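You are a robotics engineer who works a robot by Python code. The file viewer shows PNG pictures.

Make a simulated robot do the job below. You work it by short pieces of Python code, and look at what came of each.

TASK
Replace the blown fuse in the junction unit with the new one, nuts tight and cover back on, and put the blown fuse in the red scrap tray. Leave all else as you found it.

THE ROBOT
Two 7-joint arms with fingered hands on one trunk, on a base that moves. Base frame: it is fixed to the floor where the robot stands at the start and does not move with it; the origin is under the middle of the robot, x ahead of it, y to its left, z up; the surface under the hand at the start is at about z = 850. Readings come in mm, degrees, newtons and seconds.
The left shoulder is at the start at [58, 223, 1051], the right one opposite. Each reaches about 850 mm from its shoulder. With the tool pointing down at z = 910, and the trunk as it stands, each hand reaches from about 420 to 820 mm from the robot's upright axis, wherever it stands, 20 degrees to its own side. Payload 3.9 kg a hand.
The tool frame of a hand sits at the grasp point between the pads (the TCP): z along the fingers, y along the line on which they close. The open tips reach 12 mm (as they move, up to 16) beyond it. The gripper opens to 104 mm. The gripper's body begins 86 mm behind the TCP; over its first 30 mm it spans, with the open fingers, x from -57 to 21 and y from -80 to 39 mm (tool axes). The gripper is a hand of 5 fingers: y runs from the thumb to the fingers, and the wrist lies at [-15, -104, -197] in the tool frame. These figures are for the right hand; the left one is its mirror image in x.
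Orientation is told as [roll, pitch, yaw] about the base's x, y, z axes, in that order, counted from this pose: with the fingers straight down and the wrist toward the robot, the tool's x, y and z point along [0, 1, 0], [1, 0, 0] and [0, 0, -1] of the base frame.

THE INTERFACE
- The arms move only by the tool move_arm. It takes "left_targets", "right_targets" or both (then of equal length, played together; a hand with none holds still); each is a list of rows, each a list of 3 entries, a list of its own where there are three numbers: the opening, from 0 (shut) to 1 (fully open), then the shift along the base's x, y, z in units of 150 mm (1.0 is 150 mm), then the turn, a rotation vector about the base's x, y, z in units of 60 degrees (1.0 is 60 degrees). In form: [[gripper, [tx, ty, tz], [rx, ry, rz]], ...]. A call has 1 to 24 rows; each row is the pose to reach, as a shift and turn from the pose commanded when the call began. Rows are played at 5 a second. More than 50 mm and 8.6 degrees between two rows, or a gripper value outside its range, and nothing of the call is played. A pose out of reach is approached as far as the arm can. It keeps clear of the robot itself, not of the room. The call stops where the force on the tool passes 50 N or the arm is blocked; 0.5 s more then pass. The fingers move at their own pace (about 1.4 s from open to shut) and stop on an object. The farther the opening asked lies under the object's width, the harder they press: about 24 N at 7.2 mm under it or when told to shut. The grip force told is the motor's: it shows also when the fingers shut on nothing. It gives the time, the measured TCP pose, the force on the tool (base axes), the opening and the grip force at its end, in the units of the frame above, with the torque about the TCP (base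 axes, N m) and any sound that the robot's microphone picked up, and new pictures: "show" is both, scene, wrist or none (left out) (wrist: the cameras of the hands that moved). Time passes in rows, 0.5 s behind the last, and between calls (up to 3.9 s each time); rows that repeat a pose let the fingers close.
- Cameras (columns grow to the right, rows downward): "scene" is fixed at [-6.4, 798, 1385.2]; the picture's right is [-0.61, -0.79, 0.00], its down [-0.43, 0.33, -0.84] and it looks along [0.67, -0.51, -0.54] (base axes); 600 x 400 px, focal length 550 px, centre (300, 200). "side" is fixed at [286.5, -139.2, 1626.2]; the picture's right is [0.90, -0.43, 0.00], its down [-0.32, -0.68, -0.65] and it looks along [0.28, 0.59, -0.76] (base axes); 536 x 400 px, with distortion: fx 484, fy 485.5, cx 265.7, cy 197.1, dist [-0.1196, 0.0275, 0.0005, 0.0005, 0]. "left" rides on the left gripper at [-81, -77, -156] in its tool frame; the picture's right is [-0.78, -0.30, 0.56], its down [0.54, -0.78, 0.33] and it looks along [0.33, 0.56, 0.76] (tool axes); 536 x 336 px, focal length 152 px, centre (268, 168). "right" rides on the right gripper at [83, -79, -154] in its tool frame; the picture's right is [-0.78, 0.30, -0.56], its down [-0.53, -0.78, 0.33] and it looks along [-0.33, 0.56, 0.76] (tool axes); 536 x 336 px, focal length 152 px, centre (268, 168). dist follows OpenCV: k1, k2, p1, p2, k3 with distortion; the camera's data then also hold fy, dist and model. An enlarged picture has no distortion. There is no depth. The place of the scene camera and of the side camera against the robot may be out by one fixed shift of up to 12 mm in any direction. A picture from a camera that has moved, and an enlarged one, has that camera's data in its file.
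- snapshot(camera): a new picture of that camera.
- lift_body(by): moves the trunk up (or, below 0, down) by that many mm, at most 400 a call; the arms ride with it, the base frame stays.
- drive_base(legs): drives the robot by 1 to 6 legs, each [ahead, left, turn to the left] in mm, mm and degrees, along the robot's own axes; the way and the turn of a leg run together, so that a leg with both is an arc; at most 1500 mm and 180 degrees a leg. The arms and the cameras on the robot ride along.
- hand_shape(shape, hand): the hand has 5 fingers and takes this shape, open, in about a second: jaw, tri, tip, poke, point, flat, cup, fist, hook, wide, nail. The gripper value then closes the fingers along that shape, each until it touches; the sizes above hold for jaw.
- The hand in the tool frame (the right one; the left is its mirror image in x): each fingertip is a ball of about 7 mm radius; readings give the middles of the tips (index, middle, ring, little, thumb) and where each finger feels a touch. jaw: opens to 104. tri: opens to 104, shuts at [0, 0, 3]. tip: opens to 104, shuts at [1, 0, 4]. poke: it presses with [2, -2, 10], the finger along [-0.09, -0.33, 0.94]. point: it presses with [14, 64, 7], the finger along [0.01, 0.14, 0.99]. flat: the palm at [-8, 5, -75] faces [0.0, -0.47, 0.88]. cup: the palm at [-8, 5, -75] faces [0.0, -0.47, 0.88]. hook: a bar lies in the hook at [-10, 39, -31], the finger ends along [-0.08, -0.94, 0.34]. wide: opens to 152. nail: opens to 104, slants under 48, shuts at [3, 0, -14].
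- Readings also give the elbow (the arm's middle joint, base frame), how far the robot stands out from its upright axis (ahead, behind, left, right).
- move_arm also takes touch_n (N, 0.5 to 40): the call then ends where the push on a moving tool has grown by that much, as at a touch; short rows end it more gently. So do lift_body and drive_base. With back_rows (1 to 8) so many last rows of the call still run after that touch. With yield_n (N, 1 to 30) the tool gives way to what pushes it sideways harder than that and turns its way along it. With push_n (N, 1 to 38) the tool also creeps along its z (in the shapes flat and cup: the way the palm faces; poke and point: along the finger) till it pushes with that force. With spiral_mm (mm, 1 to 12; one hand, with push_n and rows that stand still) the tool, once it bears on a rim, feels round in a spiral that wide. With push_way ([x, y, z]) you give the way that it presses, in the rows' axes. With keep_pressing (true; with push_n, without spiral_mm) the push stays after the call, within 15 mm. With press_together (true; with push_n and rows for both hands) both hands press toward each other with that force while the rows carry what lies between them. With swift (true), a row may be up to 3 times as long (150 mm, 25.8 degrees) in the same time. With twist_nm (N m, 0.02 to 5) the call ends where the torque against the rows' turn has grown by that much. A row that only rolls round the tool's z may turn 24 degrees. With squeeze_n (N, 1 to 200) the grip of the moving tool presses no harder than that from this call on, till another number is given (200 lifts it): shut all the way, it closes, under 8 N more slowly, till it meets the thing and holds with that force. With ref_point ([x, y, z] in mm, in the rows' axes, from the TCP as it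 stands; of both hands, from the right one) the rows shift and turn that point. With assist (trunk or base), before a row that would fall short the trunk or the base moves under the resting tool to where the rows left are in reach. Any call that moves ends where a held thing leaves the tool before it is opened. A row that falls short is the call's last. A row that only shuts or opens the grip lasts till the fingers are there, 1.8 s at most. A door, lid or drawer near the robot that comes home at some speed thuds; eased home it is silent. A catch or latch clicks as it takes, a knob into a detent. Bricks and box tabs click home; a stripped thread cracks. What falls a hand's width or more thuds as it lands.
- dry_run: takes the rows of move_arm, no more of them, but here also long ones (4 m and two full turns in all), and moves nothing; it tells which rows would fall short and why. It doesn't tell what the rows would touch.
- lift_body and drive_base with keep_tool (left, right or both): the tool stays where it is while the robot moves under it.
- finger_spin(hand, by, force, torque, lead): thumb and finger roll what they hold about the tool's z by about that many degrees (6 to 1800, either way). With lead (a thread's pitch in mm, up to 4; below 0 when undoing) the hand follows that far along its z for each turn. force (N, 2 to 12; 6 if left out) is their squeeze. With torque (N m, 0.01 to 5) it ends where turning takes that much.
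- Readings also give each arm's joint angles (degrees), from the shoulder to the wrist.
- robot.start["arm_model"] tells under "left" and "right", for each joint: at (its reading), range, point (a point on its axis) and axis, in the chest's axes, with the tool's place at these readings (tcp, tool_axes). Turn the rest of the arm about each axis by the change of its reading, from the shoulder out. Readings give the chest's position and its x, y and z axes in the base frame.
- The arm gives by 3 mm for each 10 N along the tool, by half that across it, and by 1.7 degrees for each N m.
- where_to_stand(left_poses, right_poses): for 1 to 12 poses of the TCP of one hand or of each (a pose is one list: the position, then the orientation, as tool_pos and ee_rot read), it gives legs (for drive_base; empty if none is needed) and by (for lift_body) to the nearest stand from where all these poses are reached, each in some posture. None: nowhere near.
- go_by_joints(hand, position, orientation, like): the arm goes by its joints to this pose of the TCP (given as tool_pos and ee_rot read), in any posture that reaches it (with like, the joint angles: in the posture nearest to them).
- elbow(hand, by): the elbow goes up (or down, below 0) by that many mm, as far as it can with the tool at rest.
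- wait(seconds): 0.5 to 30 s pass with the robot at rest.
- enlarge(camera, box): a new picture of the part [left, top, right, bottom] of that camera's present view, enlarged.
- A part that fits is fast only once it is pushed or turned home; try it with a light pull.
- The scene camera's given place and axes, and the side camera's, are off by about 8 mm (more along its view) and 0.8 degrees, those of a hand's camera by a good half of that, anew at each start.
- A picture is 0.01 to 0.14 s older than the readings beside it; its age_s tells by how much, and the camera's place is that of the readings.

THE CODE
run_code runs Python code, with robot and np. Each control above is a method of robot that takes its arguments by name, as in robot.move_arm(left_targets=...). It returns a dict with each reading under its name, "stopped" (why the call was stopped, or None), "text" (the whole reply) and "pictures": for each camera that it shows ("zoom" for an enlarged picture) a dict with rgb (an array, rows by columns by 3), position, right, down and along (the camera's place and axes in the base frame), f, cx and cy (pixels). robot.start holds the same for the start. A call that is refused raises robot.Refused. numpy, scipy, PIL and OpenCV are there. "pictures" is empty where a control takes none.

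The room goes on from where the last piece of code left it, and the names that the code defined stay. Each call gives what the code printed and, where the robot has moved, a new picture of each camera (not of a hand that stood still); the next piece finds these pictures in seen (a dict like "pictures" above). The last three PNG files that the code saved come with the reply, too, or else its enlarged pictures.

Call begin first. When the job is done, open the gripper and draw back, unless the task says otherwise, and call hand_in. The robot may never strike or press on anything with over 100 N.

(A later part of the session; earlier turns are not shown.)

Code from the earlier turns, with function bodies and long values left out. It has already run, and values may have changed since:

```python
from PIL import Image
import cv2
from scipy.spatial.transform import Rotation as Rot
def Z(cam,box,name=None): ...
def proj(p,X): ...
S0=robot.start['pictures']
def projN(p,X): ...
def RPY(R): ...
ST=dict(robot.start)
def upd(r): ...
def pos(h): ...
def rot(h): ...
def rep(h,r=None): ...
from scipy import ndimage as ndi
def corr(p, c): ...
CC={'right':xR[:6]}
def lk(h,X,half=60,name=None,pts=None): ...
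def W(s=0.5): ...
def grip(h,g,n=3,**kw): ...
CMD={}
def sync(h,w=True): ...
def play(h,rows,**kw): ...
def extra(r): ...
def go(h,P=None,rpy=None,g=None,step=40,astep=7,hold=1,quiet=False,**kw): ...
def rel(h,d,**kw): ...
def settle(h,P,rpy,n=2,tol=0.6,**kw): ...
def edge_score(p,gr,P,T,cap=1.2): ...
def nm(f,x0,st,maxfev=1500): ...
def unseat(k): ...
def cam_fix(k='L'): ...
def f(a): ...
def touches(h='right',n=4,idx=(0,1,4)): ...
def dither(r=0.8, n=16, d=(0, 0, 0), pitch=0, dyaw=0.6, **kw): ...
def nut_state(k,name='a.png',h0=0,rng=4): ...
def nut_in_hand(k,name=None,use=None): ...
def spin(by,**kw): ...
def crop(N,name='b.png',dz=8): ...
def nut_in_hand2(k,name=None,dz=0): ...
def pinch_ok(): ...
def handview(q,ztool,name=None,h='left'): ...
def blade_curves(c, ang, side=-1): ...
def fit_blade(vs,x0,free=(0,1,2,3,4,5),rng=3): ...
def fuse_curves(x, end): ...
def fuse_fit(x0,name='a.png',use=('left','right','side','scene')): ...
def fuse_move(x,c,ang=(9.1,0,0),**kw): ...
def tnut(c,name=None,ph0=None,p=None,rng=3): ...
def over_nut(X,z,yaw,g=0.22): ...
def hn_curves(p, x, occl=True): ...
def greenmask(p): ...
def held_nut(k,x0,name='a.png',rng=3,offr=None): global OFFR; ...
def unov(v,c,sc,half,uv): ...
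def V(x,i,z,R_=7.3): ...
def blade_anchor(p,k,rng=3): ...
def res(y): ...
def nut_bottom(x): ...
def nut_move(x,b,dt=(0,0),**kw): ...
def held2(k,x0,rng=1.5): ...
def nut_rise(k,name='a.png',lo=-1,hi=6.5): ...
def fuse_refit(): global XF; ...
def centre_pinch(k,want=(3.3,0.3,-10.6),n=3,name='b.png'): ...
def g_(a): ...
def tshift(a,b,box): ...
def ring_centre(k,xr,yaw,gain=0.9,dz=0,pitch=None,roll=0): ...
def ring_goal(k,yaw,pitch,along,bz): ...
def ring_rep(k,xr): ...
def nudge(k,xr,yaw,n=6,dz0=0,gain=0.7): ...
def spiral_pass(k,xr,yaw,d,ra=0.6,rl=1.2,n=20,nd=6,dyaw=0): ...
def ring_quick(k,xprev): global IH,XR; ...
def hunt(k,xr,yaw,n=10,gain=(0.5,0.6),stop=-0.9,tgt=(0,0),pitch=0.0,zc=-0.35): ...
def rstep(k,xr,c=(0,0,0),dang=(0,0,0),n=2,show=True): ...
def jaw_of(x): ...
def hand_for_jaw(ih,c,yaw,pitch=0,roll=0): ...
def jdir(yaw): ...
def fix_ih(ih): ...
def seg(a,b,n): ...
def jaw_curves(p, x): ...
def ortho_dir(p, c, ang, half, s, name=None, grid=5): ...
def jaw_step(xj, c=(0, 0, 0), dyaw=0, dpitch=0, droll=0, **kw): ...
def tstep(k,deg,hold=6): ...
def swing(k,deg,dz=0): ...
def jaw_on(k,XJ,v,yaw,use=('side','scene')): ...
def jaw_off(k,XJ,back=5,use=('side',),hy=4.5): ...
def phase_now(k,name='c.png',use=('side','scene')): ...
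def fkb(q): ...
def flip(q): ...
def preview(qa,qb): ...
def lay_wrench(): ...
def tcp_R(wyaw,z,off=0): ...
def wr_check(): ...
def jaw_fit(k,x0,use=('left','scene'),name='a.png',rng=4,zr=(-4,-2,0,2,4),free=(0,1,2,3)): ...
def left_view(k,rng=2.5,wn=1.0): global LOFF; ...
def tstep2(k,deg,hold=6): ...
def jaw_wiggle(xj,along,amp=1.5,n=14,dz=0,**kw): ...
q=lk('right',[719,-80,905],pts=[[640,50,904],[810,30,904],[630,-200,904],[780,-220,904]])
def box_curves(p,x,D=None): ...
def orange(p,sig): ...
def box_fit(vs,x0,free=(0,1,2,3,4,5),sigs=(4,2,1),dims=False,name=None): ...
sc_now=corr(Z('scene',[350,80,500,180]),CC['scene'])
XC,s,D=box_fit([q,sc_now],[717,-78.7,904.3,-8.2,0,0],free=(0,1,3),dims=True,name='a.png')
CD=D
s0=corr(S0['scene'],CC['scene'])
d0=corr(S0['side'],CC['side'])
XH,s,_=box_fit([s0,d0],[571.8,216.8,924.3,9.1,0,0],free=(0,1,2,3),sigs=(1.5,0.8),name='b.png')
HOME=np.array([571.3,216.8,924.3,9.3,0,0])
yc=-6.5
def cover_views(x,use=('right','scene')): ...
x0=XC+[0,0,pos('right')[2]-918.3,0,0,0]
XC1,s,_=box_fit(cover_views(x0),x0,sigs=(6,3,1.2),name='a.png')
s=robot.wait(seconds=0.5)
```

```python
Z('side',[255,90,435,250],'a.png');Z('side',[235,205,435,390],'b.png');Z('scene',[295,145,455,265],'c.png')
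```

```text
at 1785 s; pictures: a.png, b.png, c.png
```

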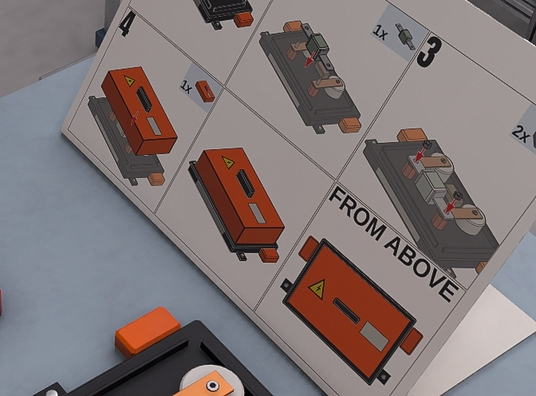

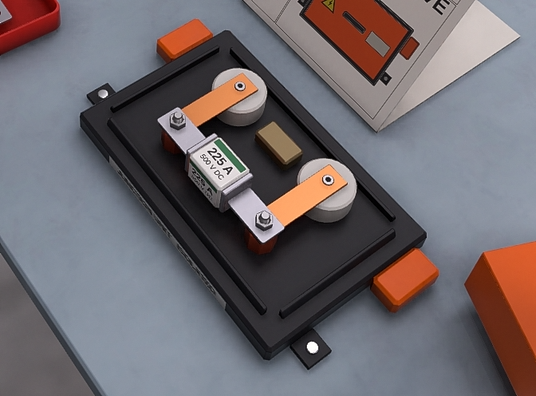

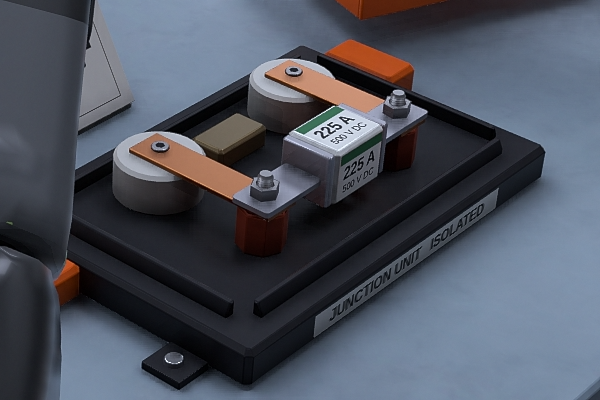

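```python
r=go('right',[716.5,-78,1005],[0,0,-6.3],step=15)
r=go('right',[590,-60,1005],[0,0,0],step=15,astep=2)
r=go('right',[571,215,1005],[0,0,16],step=15,astep=2,hold=3)
s=W();print(s['text'] if s else '')
```

```text
right t 1786.3 pos [ 717.8  -77.2 1005.5] rot [-0.1, 0.2, -6.3] F [-0.1, -0.1, -1.4] M [0.02, -0.03, 0.01] w 8.6 gf 23.7 stop: None
   > right_touch: [[5.7, 8.4, 3.4], [-10.4, 6.4, 2.9], [-27.3, 3.9, -0.8], -, [-0.1, -9.1, 3.1]]
right t 1788.5 pos [ 590.6  -62.3 1004.4] rot [-0.1, 0.1, -0.2] F [-0.9, 0.2, -2.6] M [0.0, 0.0, -0.04] w 7.7 gf 23.7 stop: None
   > right_touch: [[5.3, 7.8, 4.2], [-11.0, 6.5, 3.8], [-27.4, 3.4, -0.1], -, [-0.7, -9.4, 3.7]]
right t 1793.0 pos [ 570.4  215.7 1004.7] rot [-0.4, 0.0, 16.2] F [-0.1, -0.7, -2.4] M [0.02, 0.04, 0.02] w 9.0 gf 23.2 stop: None
   > left_mean force: [-0.19, 0.32, 0.17]
   > right_mean force: [0.08, 0.36, -2.28]
   > right_touch: [[5.3, 7.4, 3.9], [-9.7, 5.5, 2.9], [-27.1, 3.4, 0.6], -, [-2.3, -10.0, 3.0]]
t: 1793.5
left_tool_pos: [442.7, 539.1, 1127.9]
left_ee_rot: [0.2, 0.1, -0.2]
left_wrist_force: [0.1, 0.2, -0.2]
left_mean force: [-0.41, -0.23, 0.11]
left_moment: [-0.01, -0.02, 0.03]
left_grip_width: 52.4
left_grasp_force: 0.0
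left_shape: tri
left_fingertips: [[-9.2, 33.7, 2.8], [8.7, 33.2, 3.8], [24.6, -6.5, -56.2], [36.9, -8.1, -62.4], [0.3, -33.4, 3.1]]
left_joint angles: [60.3, 63.1, -24.0, 115.4, 67.4, -100.7, 33.7]
left_elbow: [158.4, 701.3, 1134.4]
right_tool_pos: [570.5, 215.8, 1004.8]
right_ee_rot: [-0.4, 0.0, 16.2]
right_wrist_force: [0.5, 0.1, -1.8]
right_mean force: [-0.09, -0.1, -2.48]
right_moment: [0.05, -0.01, 0.01]
right_grip_width: 9.0
right_grasp_force: 24.6
right_shape: jaw
right_fingertips: [[4.8, 12.3, 3.6], [-11.1, 11.1, 3.8], [-26.3, 7.2, 0.3], [-43.5, 8.8, -12.2], [-0.3, -14.0, 3.0]]
right_touch: [[4.7, 8.5, 4.1], [-10.0, 6.2, 2.7], [-26.7, 2.3, -0.5], -, [0.0, -8.7, 2.7]]
right_joint angles: [96.3, 15.7, -96.1, 83.5, 63.7, -64.4, 59.6]
right_elbow: [336.9, -99.5, 1223.7]
trunk travel left (down, up): [-312.0, 80.0]
robot x, y, heading: [0.8, 189.3, 0.0]
stands out: [624.0, 359.0, 593.0, 357.0]
chest position: [-20.7, 193.6, 1198.1]
chest axes: [[0.9997, -0.0002, -0.0256], [0.0002, 1.0, -0.0016], [0.0256, 0.0016, 0.9997]]
at 1794 s; pictures: scene, right, side
```

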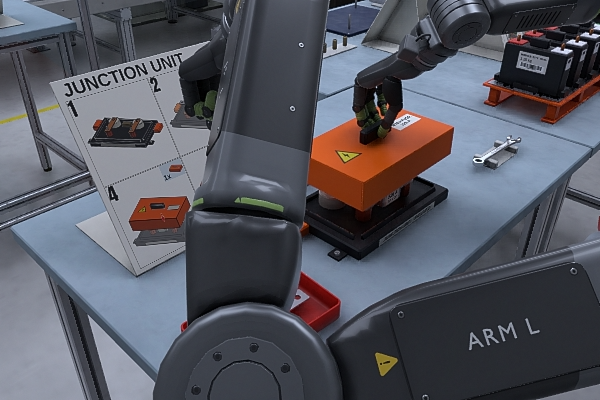

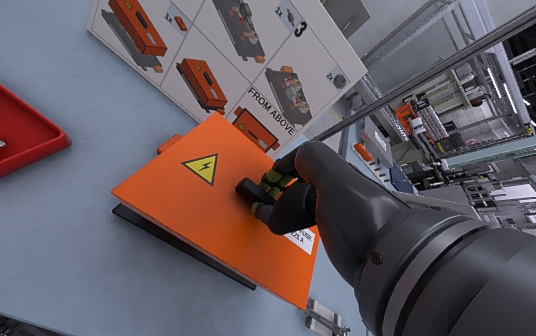

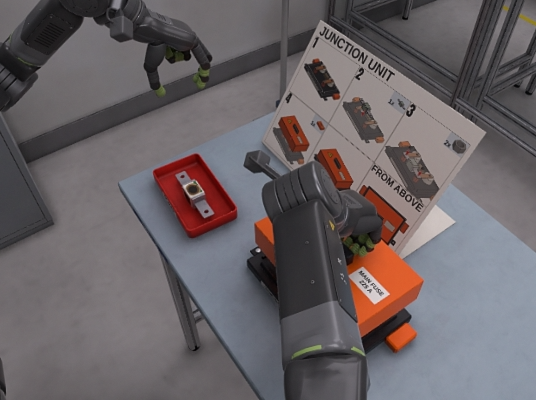

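```python
x0=np.array([570.7,217.8,989.7,9.4,-1,0.6])
vs=cover_views(x0,('right','scene','side','left'))
x,sc,D=box_fit(vs,x0,sigs=(6,3,1.2),name='a.png');print(np.round(x,2),sc)
for i,j in ((0,1),(1,2),(0,2),(0,3),(1,3)):
    x_,sc,D=box_fit([vs[i],vs[j]],x,sigs=(3,1.2));print(i,j,np.round(x_,2),sc)
for i in range(4):
    x_,sc,D=box_fit([vs[i]],x,free=(0,1,3),sigs=(3,1.2));print(i,np.round(x_,2),sc)
XC2=x.copy();print(HOME)
```

```text
[570.1 213.5 988.9   7.9  -2.5   0.2] 0.7225861961555068
0 1 [569.8 213.8 989.2   7.9  -2.4   0.3] 1.0317774004041862
1 2 [571.7 210.9 987.5   8.2  -2.5   0.2] 0.8345619786609524
0 2 [569.4 208.6 992.3   8.3   0.3  -2.4] 0.7883942179769561
0 3 [569.2 215.2 989.2   7.9  -3.9  -1.5] 0.7820851696856566
1 3 [567.5 215.5 990.8   8.2  -2.    0.9] 0.7548783214773562
0 [570.7 214.2 988.9   8.   -2.5   0.2] 1.054304495201305
1 [570.  213.2 988.9   7.8  -2.5   0.2] 1.0622735537195653
2 [570.5 210.  988.9   9.   -2.5   0.2] 0.695318605763426
3 [563.8 214.1 988.9   7.7  -2.5   0.2] 0.6619010367085034
[571.3 216.8 924.3   9.3   0.    0. ]
at 1794 s; pictures: none, as the robot has not moved
```

View a.png

```text
The path a.png is not an absolute path, it should start with `/`. Maybe you meant /a.png?
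```

```python
x,sc,D=box_fit(vs[:2],XC2,sigs=(3,1.2),name='b.png');print(np.round(x,2),sc);XC2=x.copy()
import os;print(os.getcwd())
```

```text
[569.8 213.8 989.2   7.9  -2.4   0.3] 1.0317774004041862
/workdir/runs/start0
at 1794 s; pictures: b.png
```

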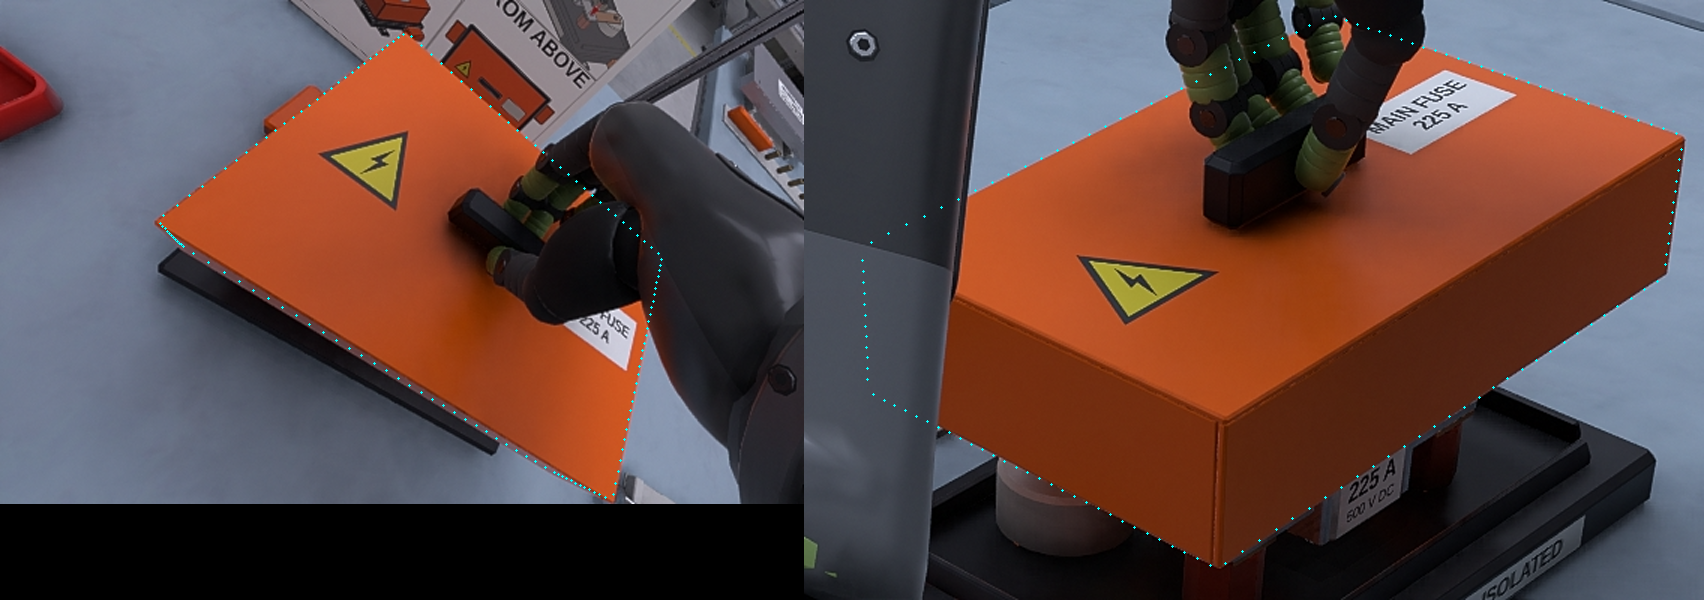

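```python
def Rc_(x): return Rot.from_euler('xyz',[x[4],x[5],x[3]],degrees=True).as_matrix()
def hand_for(x,xt):
    Rd=Rc_(xt)@Rc_(x).T
    return np.array(xt[:3])+Rd@(pos('right')-x[:3]), Rd@rot('right')
HT=np.array([571.1,217.5,924.3,9.35,0,0])
xt=HT.copy();xt[2]=989
P,R=hand_for(XC2,xt);print(P,RPY(R))
sync('right',False)
r=go('right',P,R,step=5,astep=1,hold=2)
r=go('right',P-[0,0,989-946],R,step=5,hold=2,touch_n=3)
W();rep('right')
x0=HT.copy();x0[2]=946
vs=cover_views(x0,('right','scene'))
XC3,sc,D=box_fit(vs,x0,sigs=(6,3,1.2),name='a.png');print(np.round(XC3,2),sc)
```

```text
[ 571.8  218.8 1004.6] [ 2.  -0.6 17.6]
right t 1795.3 pos [ 571.8  217.9 1004.8] rot [2.1, -0.5, 17.4] F [0.1, -0.7, -2.7] M [-0.02, -0.03, 0.02] w 8.9 gf 23.6 stop: None
   > left_mean force: [-0.03, 0.1, 0.03]
   > right_mean force: [0.0, 0.27, -2.55]
   > right_touch: [[4.5, 8.2, 4.4], [-9.9, 5.6, 3.0], [-26.4, 3.6, 0.1], -, [-1.4, -10.1, 2.6]]
right t 1797.7 pos [572.3 217.5 961.4] rot [2.1, -0.5, 17.4] F [-0.8, -0.1, -2.6] M [0.01, -0.02, -0.02] w 8.9 gf 23.7 stop: None
   > left_mean force: [0.54, -0.64, 0.12]
   > right_mean force: [-0.41, 0.18, -2.97]
   > right_touch: [[5.5, 8.0, 4.0], [-9.7, 5.4, 2.8], [-25.2, 3.7, -0.7], -, [-0.9, -9.6, 3.0]]
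right t 1798.2 pos [572.2 217.7 961.5] rot [2.1, -0.5, 17.4] F [-0.1, 0.3, -2.8] M [0.0, 0.0, 0.03] w 8.9 gf 23.7 stop: None
[571.1 220.  943.8   9.3  -2.1  -1.1] 0.9301382754734926
at 1798 s; pictures: scene, right, side, a.png
```

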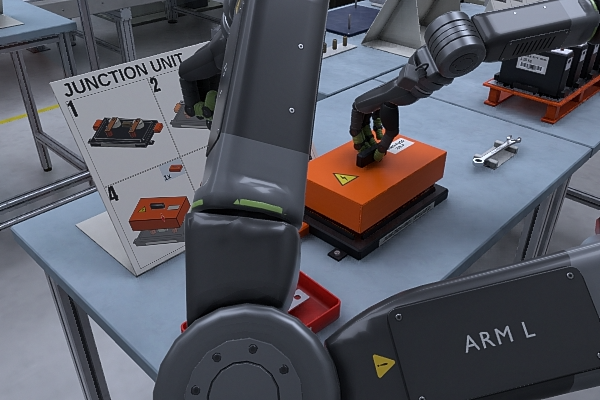

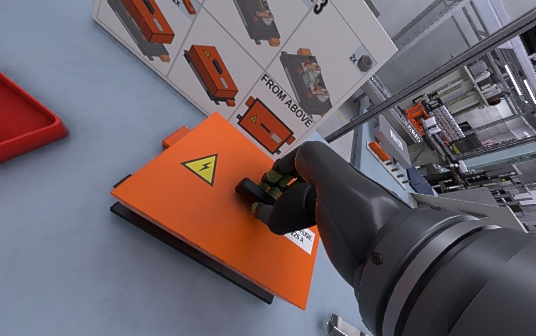

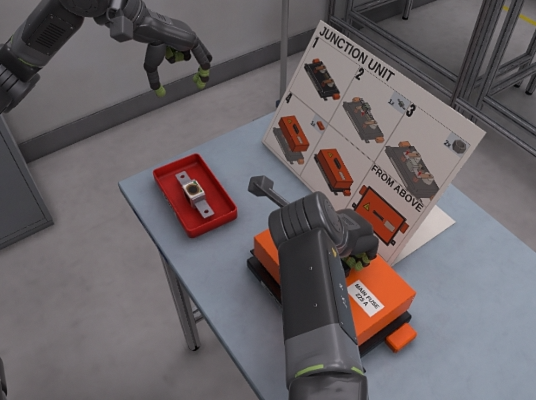

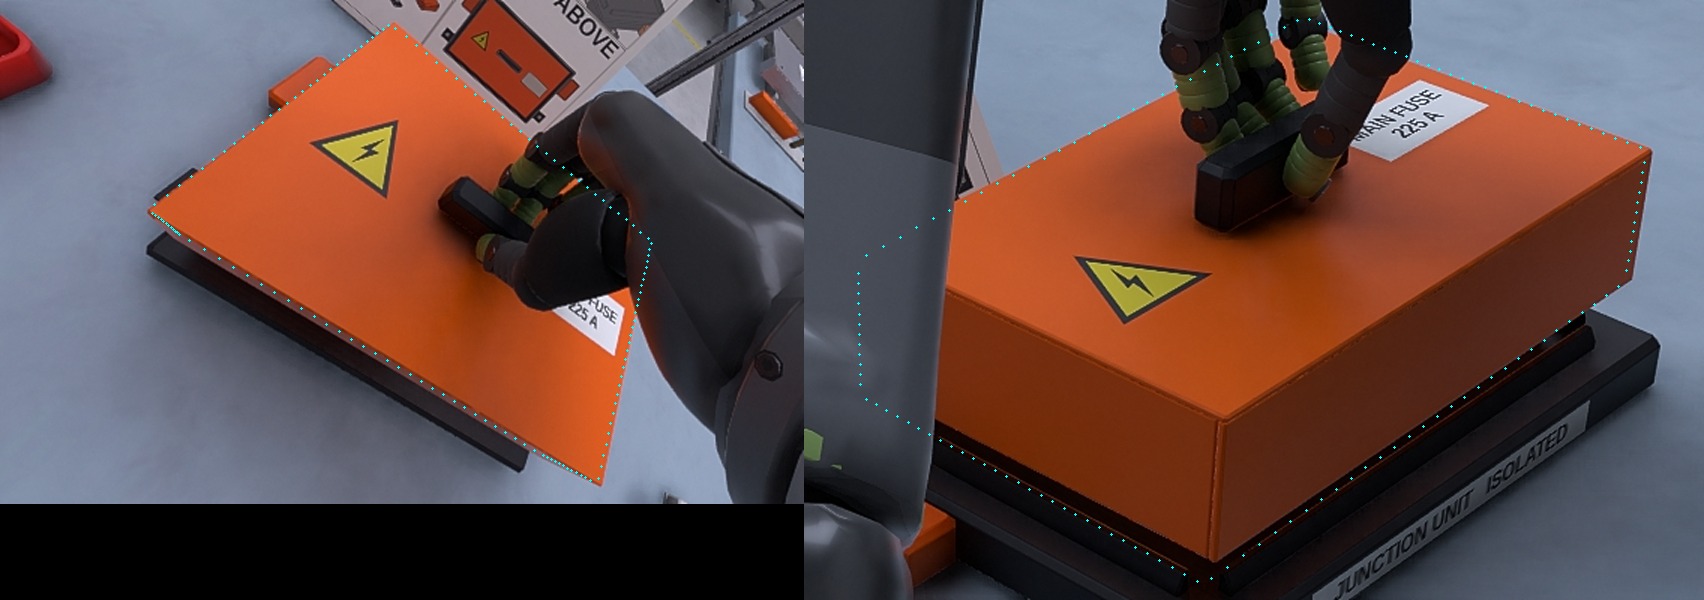

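```python
x0=HT.copy();x0[2]=946;x0[1]=216.5
XC3,sc,D=box_fit(vs,x0,sigs=(2,1.2),name='a.png');print(np.round(XC3,2),sc)
for i in range(2):
    x_,sc,D=box_fit([vs[i]],XC3,free=(0,1,3),sigs=(2,1.2));print(i,np.round(x_,2),sc)
```

```text
[572.1 217.7 945.8   9.3  -0.    0.7] 0.9916394556139123
0 [572.8 218.  945.8   9.6  -0.    0.7] 1.125487873026424
1 [571.7 217.6 945.8   9.1  -0.    0.7] 0.9073870195014272
at 1798 s; pictures: a.png
```

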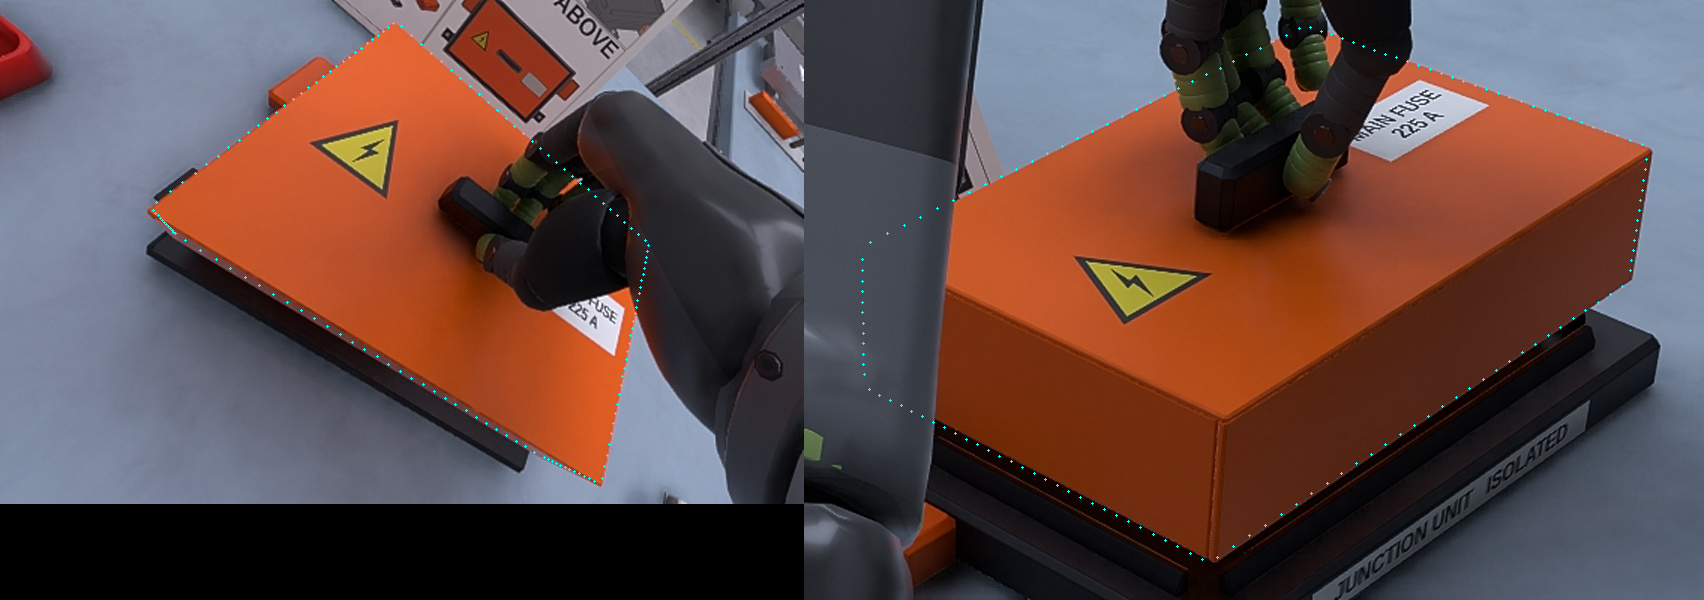

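```python
xt=HT.copy();xt[2]=945.8;xt[5]=0.2
P,R=hand_for(XC3,xt);print(P,RPY(R))
sync('right',False)
r=go('right',P,R,step=3,astep=1,hold=2)
r=go('right',P-[0,0,945.8-923],R,step=1.5,hold=1,touch_n=4)
print(r['text'][:300])
W();rep('right')
x0=HT.copy();x0[2]=pos('right')[2]-15.7
vs=cover_views(x0,('right','scene'))
XC4,sc,D=box_fit(vs,x0,sigs=(2,1.2),name='a.png');print(np.round(XC4,2),sc)
```

```text
[571.  217.5 961.5] [ 2.  -1.  17.4]
right t 1799.1 pos [570.8 216.4 961.8] rot [2.0, -1.0, 17.3] F [-0.6, -1.3, -1.1] M [0.02, 0.0, -0.02] w 8.9 gf 24.4 stop: None
   > left_mean force: [0.11, 0.02, -0.36]
   > right_mean force: [-0.12, -0.16, -2.36]
   > right_touch: [[4.5, 7.8, 4.1], [-10.3, 5.1, 3.8], [-26.6, 3.6, 0.4], -, [-1.2, -9.4, 3.2]]
right t 1803.2 pos [571.1 217.9 940.2] rot [2.0, -0.9, 17.2] F [-2.7, 0.6, -1.2] M [0.0, -0.01, -0.03] w 8.6 gf 24.2 stop: stopped in row 17 (right hand): the force on the tool changed by as much as was asked; the commanded pose now lies on the row's line, as far along as the tool got
   > right_touch: [[4.8, 7.7, 3.9], [-9.5, 6.3, 3.6], [-26.1, 3.0, -0.7], -, [-0.8, -8.9, 3.0]]
   > stopped in row 17 (right hand): the force on the tool changed by as much as was asked; the commanded pose now lies on the row's line, as far along as the tool got
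t: 1803.2
left_tool_pos: [442.6, 539.0, 1127.9]
left_ee_rot: [0.2, 0.1, -0.2]
left_wrist_force: [0.0, -1.2, 0.1]
left_moment: [-0.03, 0.01, -0.03]
left_grip_width: 52.4
left_grasp_force: 0.0
left_shape: tri
left_fingertips: [[-9.2, 33.7, 2.8], [8.7, 33.2, 3.8], [24.6, -6.5, -56.2], [36.9, -8.1, -62.
right t 1803.7 pos [571.3 218.1 939.6] rot [2.0, -0.9, 17.3] F [-1.6, 2.1, -1.6] M [-0.01, 0.03, 0.0] w 9.3 gf 24.1 stop: None
[569.7 217.4 925.4   9.3   0.1  -0.1] 1.1110631153883368
at 1804 s; pictures: scene, right, side, a.png
```

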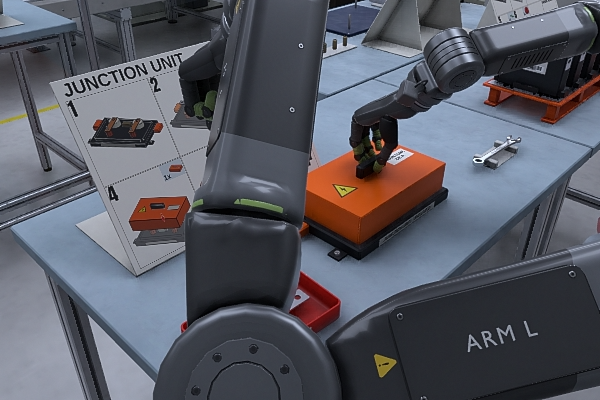

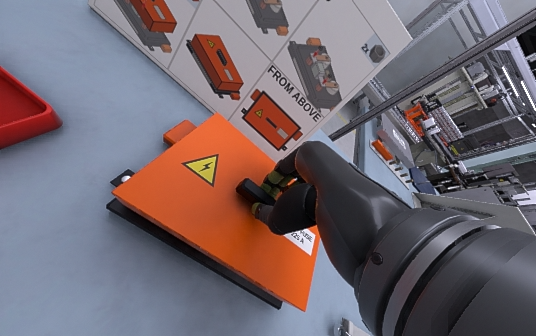

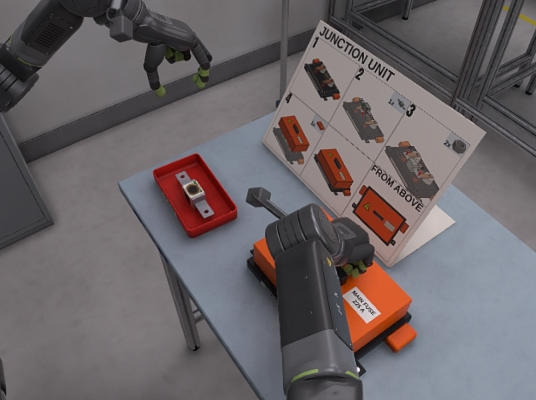

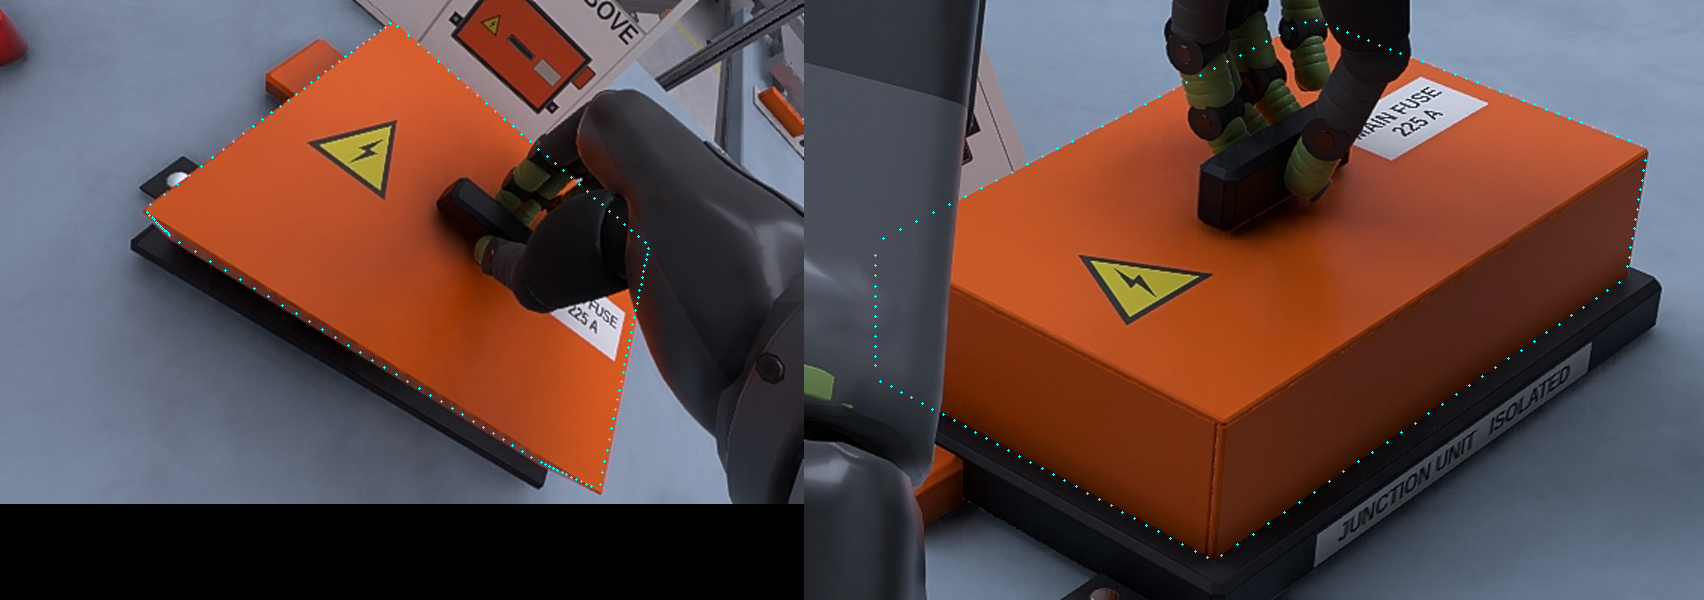

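```python
sync('right',False)
r=play('right',[[0,[0,0,0],[0,0,0]]]*10,push_n=12,push_way=[0,0,-1]);rep('right');extra(r);print(r['text'][:300])
r=play('right',[[0,[0,0,0],[0,0,0]]]*8,push_n=22,push_way=[0,0,-1]);rep('right');extra(r)
print([l for l in r['text'].split('\n') if 'sound' in l or 'click' in l])
W();rep('right')
vs=cover_views(HT,('right','scene'))
XC5,sc,D=box_fit(vs,HT,sigs=(2,1.2),name='a.png');print(np.round(XC5,2),sc)
```

```text
right t 1805.8 pos [570.3 219.6 939.1] rot [2.1, -1.2, 17.3] F [-2.4, 1.8, 8.1] M [-0.04, 0.1, -0.06] w 9.4 gf 24.1 stop: None
   > left_mean force: [-0.03, 0.12, 0.01]
   > right_mean force: [-2.42, 0.26, 7.76]
   > right_touch: [[3.6, 6.7, 3.2], [-10.8, 5.1, 2.9], [-27.8, 3.0, 0.5], -, [-1.3, -10.3, 3.0]]
t: 1805.8
left_tool_pos: [441.8, 538.9, 1128.1]
left_ee_rot: [0.2, 0.1, -0.2]
left_wrist_force: [-0.4, -0.1, 0.5]
left_mean force: [-0.03, 0.12, 0.01]
left_moment: [-0.01, 0.03, 0.02]
left_grip_width: 52.4
left_grasp_force: 0.1
left_shape: tri
left_fingertips: [[-9.2, 33.7, 2.8], [8.7, 33.2, 3.8], [
right t 1807.6 pos [570.4 217.9 940.4] rot [2.1, -1.5, 17.4] F [-3.9, -2.6, 19.7] M [0.0, 0.04, 0.0] w 8.9 gf 24.2 stop: None
   > left_mean force: [0.03, 0.07, 0.09]
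   > right_mean force: [-3.49, -1.07, 17.59]
   > right_touch: [[6.4, 7.3, 4.0], [-10.6, 5.5, 3.4], [-27.3, 3.1, -0.4], -, [-0.3, -9.5, 3.2]]
[]
right t 1808.2 pos [570.4 217.9 940.4] rot [2.1, -1.5, 17.4] F [-3.4, -2.6, 19.8] M [-0.05, 0.11, 0.05] w 8.9 gf 24.0 stop: None
[568.9 219.2 925.6   9.5   0.3   0.2] 1.1320131827897328
at 1808 s; pictures: scene, side, a.png
```

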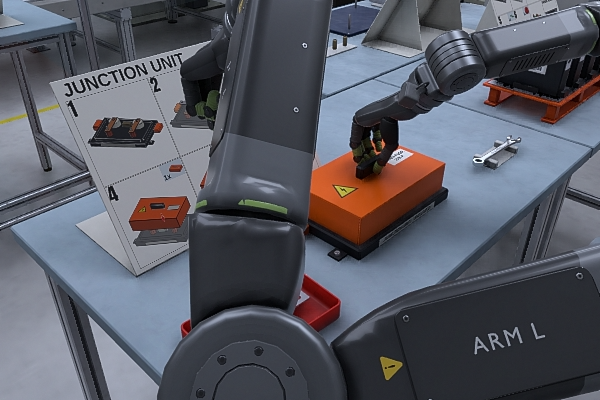

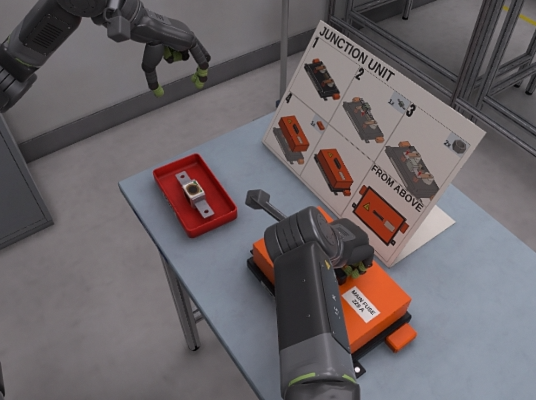

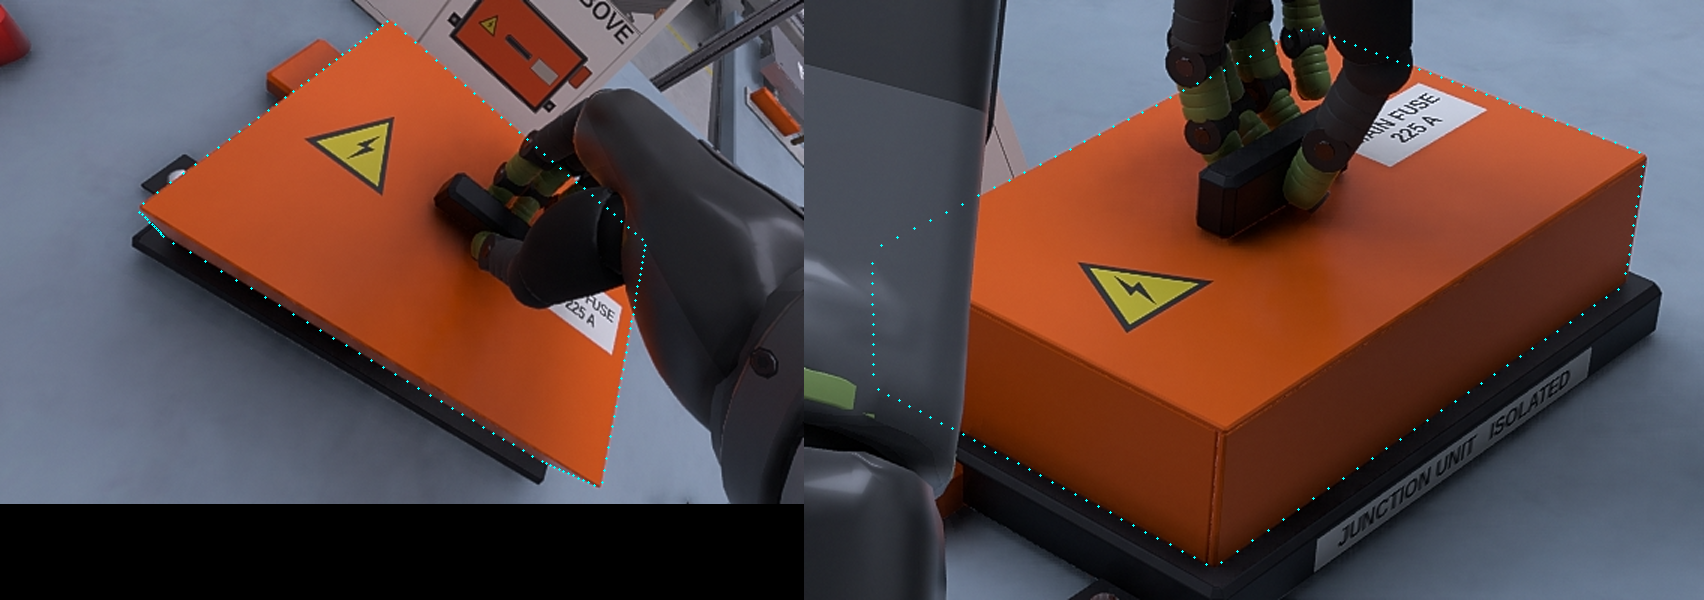

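```python
for i in range(8):
    s=W();F=np.array(ST['right_mean force']) if 'right_mean force' in ST else None
    print(np.round(pos('right'),1),F)
    if F[2]<1.5:break
    dz=min(2.5,max(0.7,F[2]*0.3*0.7))
    r=upd(robot.move_arm(right_targets=[[0,[0,0,dz/150],[0,0,0]]]*2))
a=robot.snapshot(camera='scene')['pictures']['scene']
b=S0['scene']
cr=lambda p:cv2.resize(p['rgb'][135:270,300:460],None,fx=5,fy=5,interpolation=cv2.INTER_CUBIC)
Image.fromarray(np.hstack([cr(b),cr(a)])).save('a.png')
for p in (b,a):
    print(np.round(box_fit([corr(p,CC['scene'])],HT,free=(0,1,3),sigs=(1.5,0.8))[0],2), np.round(box_fit([corr(p,CC['scene'])],HT,free=(0,2,3),sigs=(1.5,0.8))[0],2))
```

```text
[570.4 217.9 940.4] [-4.  -2.8 19.8]
[570.4 217.9 940.6] [-3.5 -2.3 15.6]
[570.4 217.9 940.8] [-3.3 -2.6 12.2]
[570.6 217.8 938.4] [-4.2 -1.1  7.7]
[570.6 217.8 938.5] [-3.2 -1.1  6.2]
[570.5 217.7 938.6] [-2.7 -1.1  5. ]
[570.5 217.7 938.7] [-3.1 -0.7  3.8]
[570.4 217.6 938.8] [-0.5  1.1  2.5]
[571.  218.  924.3   9.3   0.    0. ] [571.4 217.5 923.9   9.3   0.    0. ]
[570.7 218.3 924.3  10.    0.    0. ] [571.2 217.5 923.7   9.9   0.    0. ]
at 1816 s; pictures: scene, side, a.png
```

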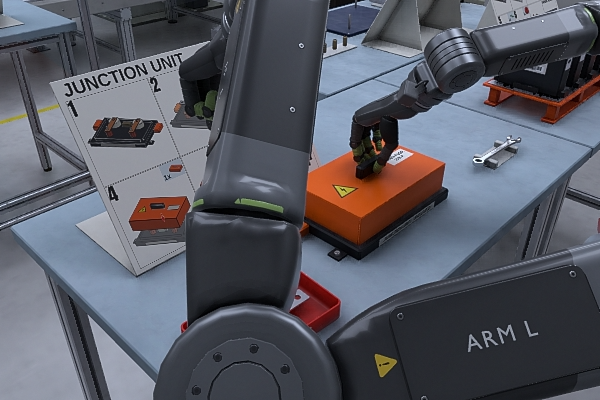

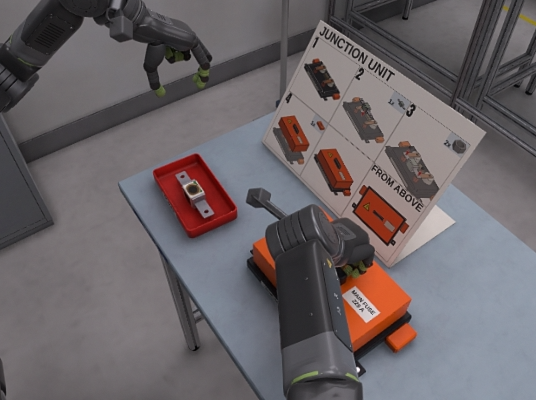

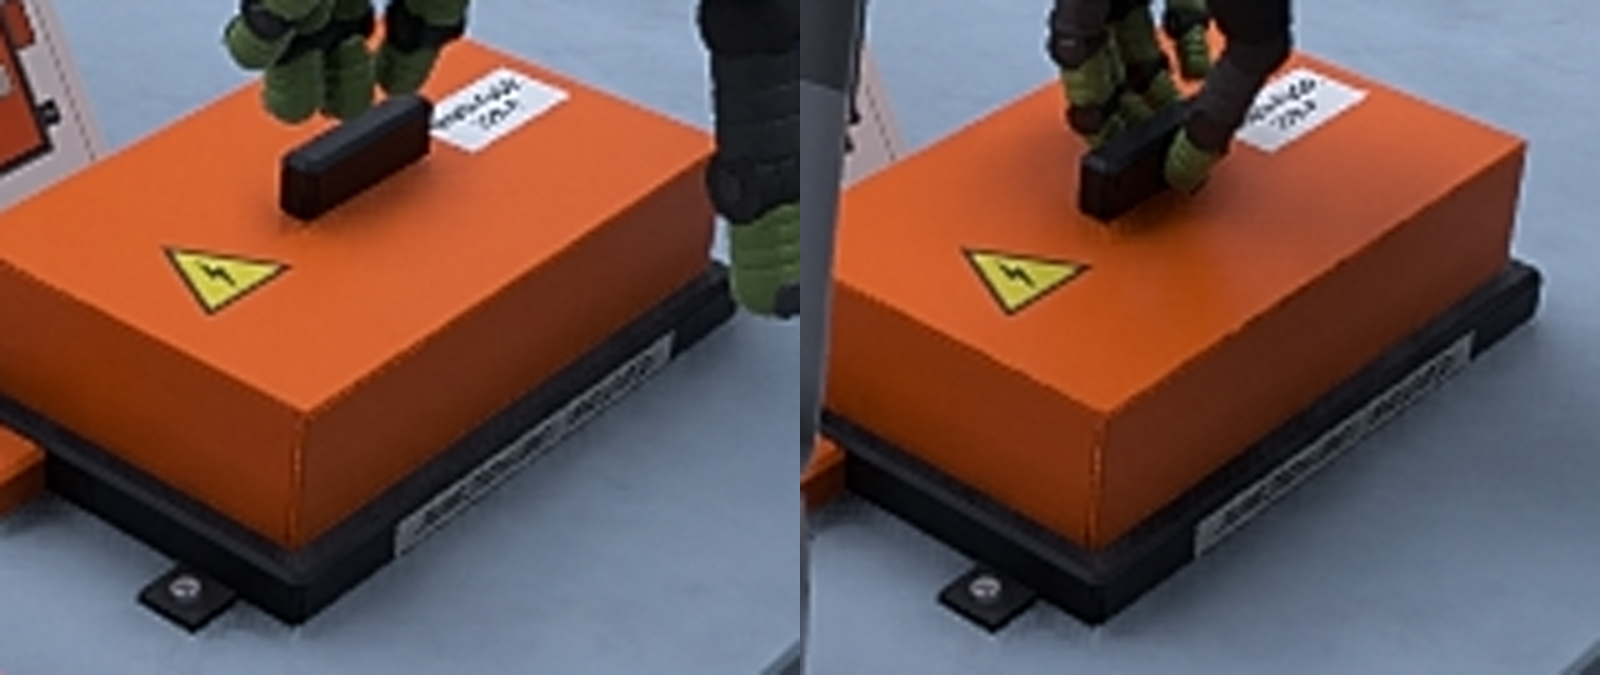

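```python
for i in range(8):
    r=upd(robot.move_arm(right_targets=[[0,[0,0,0.7/150],[0,0,0]]]*4))
    F=np.array(r['right_mean force']);print(np.round(pos('right'),1),F,[l for l in r['text'].split('\n') if 'sound' in l or 'click' in l])
    if F[2]<-4.3 or pos('right')[2]>942:break
v=cover_views(HT,('scene',))
print(np.round(box_fit(v,HT,free=(0,2,3,4),sigs=(2,1.2),name='a.png')[0],2))
```

```text
[570.3 218.  939.1] [-2.3  0.3 -0.9] []
[570.4 218.  939.1] [-2.3 -0.4 -2.2] []
[571.9 217.9 940.5] [-0.8 -0.3 -2.6] []
[571.8 217.9 940.5] [-0.6 -0.1 -2.1] []
[571.2 217.3 943.1] [-0.1  0.4 -3. ] []
[570.2 217.5 926.7   9.3  -0.3   0. ]
at 1821 s; pictures: scene, side, a.png
```

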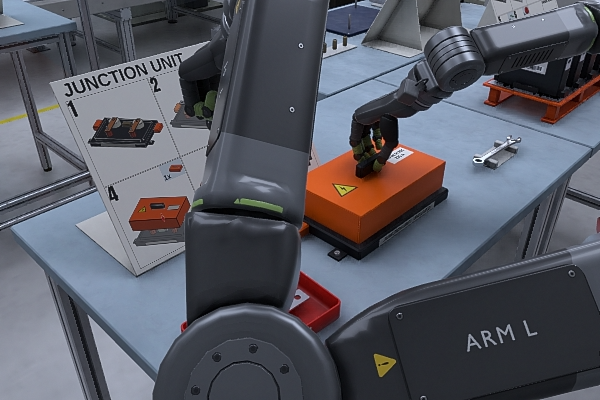

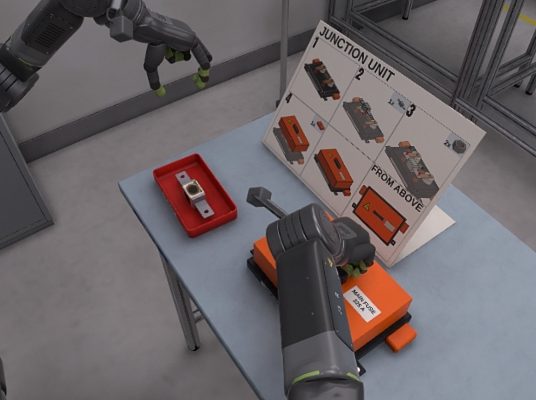

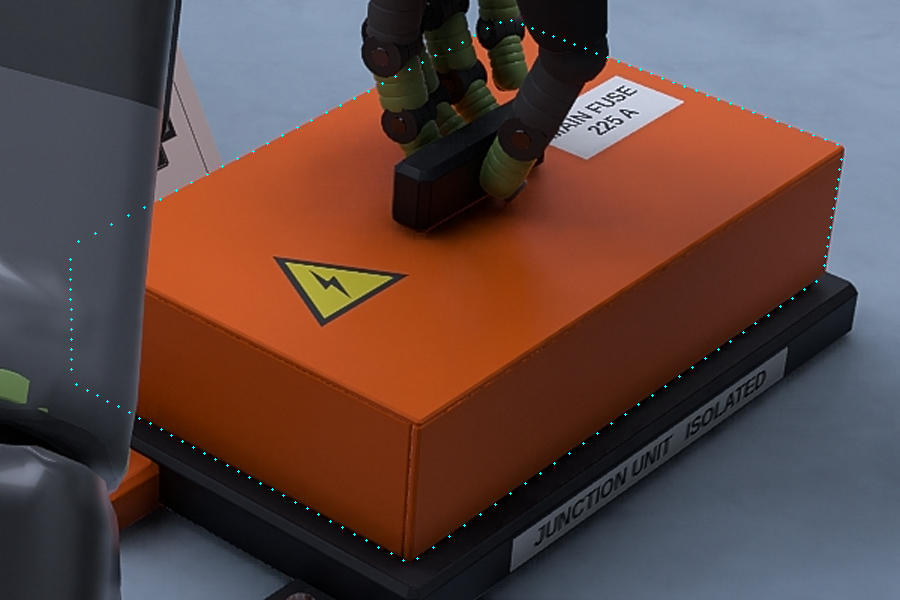

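```python
snd=lambda r:[l for l in r['text'].split('\n') if 'sound' in l or 'click' in l or 'thud' in l or 'crack' in l]
sync('right',False)
r=go('right',pos('right')-[0,0,6],rot('right'),step=1,hold=1,touch_n=4);print(snd(r))
W();rep('right')
r=play('right',[[0,[0,0,0],[0,0,0]]]*14,push_n=33,push_way=[0,0,-1],yield_n=1);rep('right');extra(r);print(snd(r))
print(r['text'])
v=cover_views(HT,('scene',))
print(np.round(box_fit(v,HT,free=(0,2,3,4),sigs=(2,1.2),name='a.png')[0],2))
```

```text
right t 1822.3 pos [571.2 217.8 940.5] rot [2.0, -0.9, 17.6] F [-1.1, 0.2, -1.8] M [0.02, 0.01, 0.04] w 9.1 gf 24.5 stop: stopped in row 6 (right hand): the force on the tool changed by as much as was asked; the commanded pose now lies on the row's line, as far along as the tool got
   > right_touch: [[5.7, 8.5, 3.4], [-9.6, 5.3, 2.5], [-26.6, 2.6, -0.5], -, [0.4, -8.5, 3.6]]
   > stopped in row 6 (right hand): the force on the tool changed by as much as was asked; the commanded pose now lies on the row's line, as far along as the tool got
[]
right t 1822.8 pos [571.2 217.8 940.6] rot [2.0, -1.0, 17.6] F [-1.3, -1.2, -0.7] M [0.04, 0.05, 0.04] w 9.1 gf 23.7 stop: None
right t 1825.7 pos [570.3 218.4 938.1] rot [1.8, -1.9, 17.7] F [0.3, -0.9, 29.8] M [-0.06, 0.05, 0.1] w 9.8 gf 23.8 stop: None
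   > left_mean force: [0.06, 0.0, -0.05]
   > right_mean force: [-1.44, -1.85, 24.42]
   > right_touch: [[5.1, 8.3, 2.7], [-10.8, 5.7, 1.3], [-27.0, 3.0, 0.1], -, [0.0, -9.0, 2.5]]
   > heard: snap
[]
t: 1825.7
left_tool_pos: [438.6, 538.5, 1129.6]
left_ee_rot: [0.1, 0.0, -0.2]
left_wrist_force: [-0.5, 0.4, 0.3]
left_mean force: [0.06, 0.0, -0.05]
left_moment: [0.0, -0.01, 0.02]
left_grip_width: 52.4
left_grasp_force: 0.2
left_shape: tri
left_fingertips: [[-9.2, 33.7, 2.8], [8.7, 33.2, 3.8], [24.6, -6.5, -56.2], [36.9, -8.1, -62.4], [0.3, -33.4, 3.1]]
left_joint angles: [60.8, 62.9, -24.0, 115.2, 67.5, -101.0, 33.6]
left_elbow: [161.2, 703.4, 1130.6]
right_tool_pos: [570.3, 218.4, 938.1]
right_ee_rot: [1.8, -1.9, 17.7]
right_wrist_force: [0.3, -0.9, 29.8]
right_mean force: [-1.44, -1.85, 24.42]
right_moment: [-0.06, 0.05, 0.1]
right_grip_width: 9.8
right_grasp_force: 23.8
right_shape: jaw
right_fingertips: [[5.3, 11.7, 3.7], [-11.9, 9.9, 2.7], [-27.7, 8.1, 0.4], [-43.5, 8.8, -12.2], [1.7, -13.2, 2.3]]
right_touch: [[5.1, 8.3, 2.7], [-10.8, 5.7, 1.3], [-27.0, 3.0, 0.1], -, [0.0, -9.0, 2.5]]
right_joint angles: [88.9, 16.4, -98.2, 82.9, 55.7, -56.6, 62.1]
right_elbow: [337.3, -105.3, 1174.5]
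right joints allow a turn about the tool's z of: [100.0, -90.0]
trunk travel left (down, up): [-311.0, 81.0]
robot x, y, heading: [0.8, 189.4, 0.0]
stands out: [624.0, 362.0, 592.0, 363.0]
chest position: [-25.1, 194.0, 1197.5]
chest axes: [[0.9997, -0.0002, -0.0229], [0.0002, 1.0, -0.0013], [0.0229, 0.0013, 0.9997]]
heard: snap
[569.5 217.5 924.8   9.3   0.1   0. ]
at 1826 s; pictures: scene, right, left, side, a.png
```

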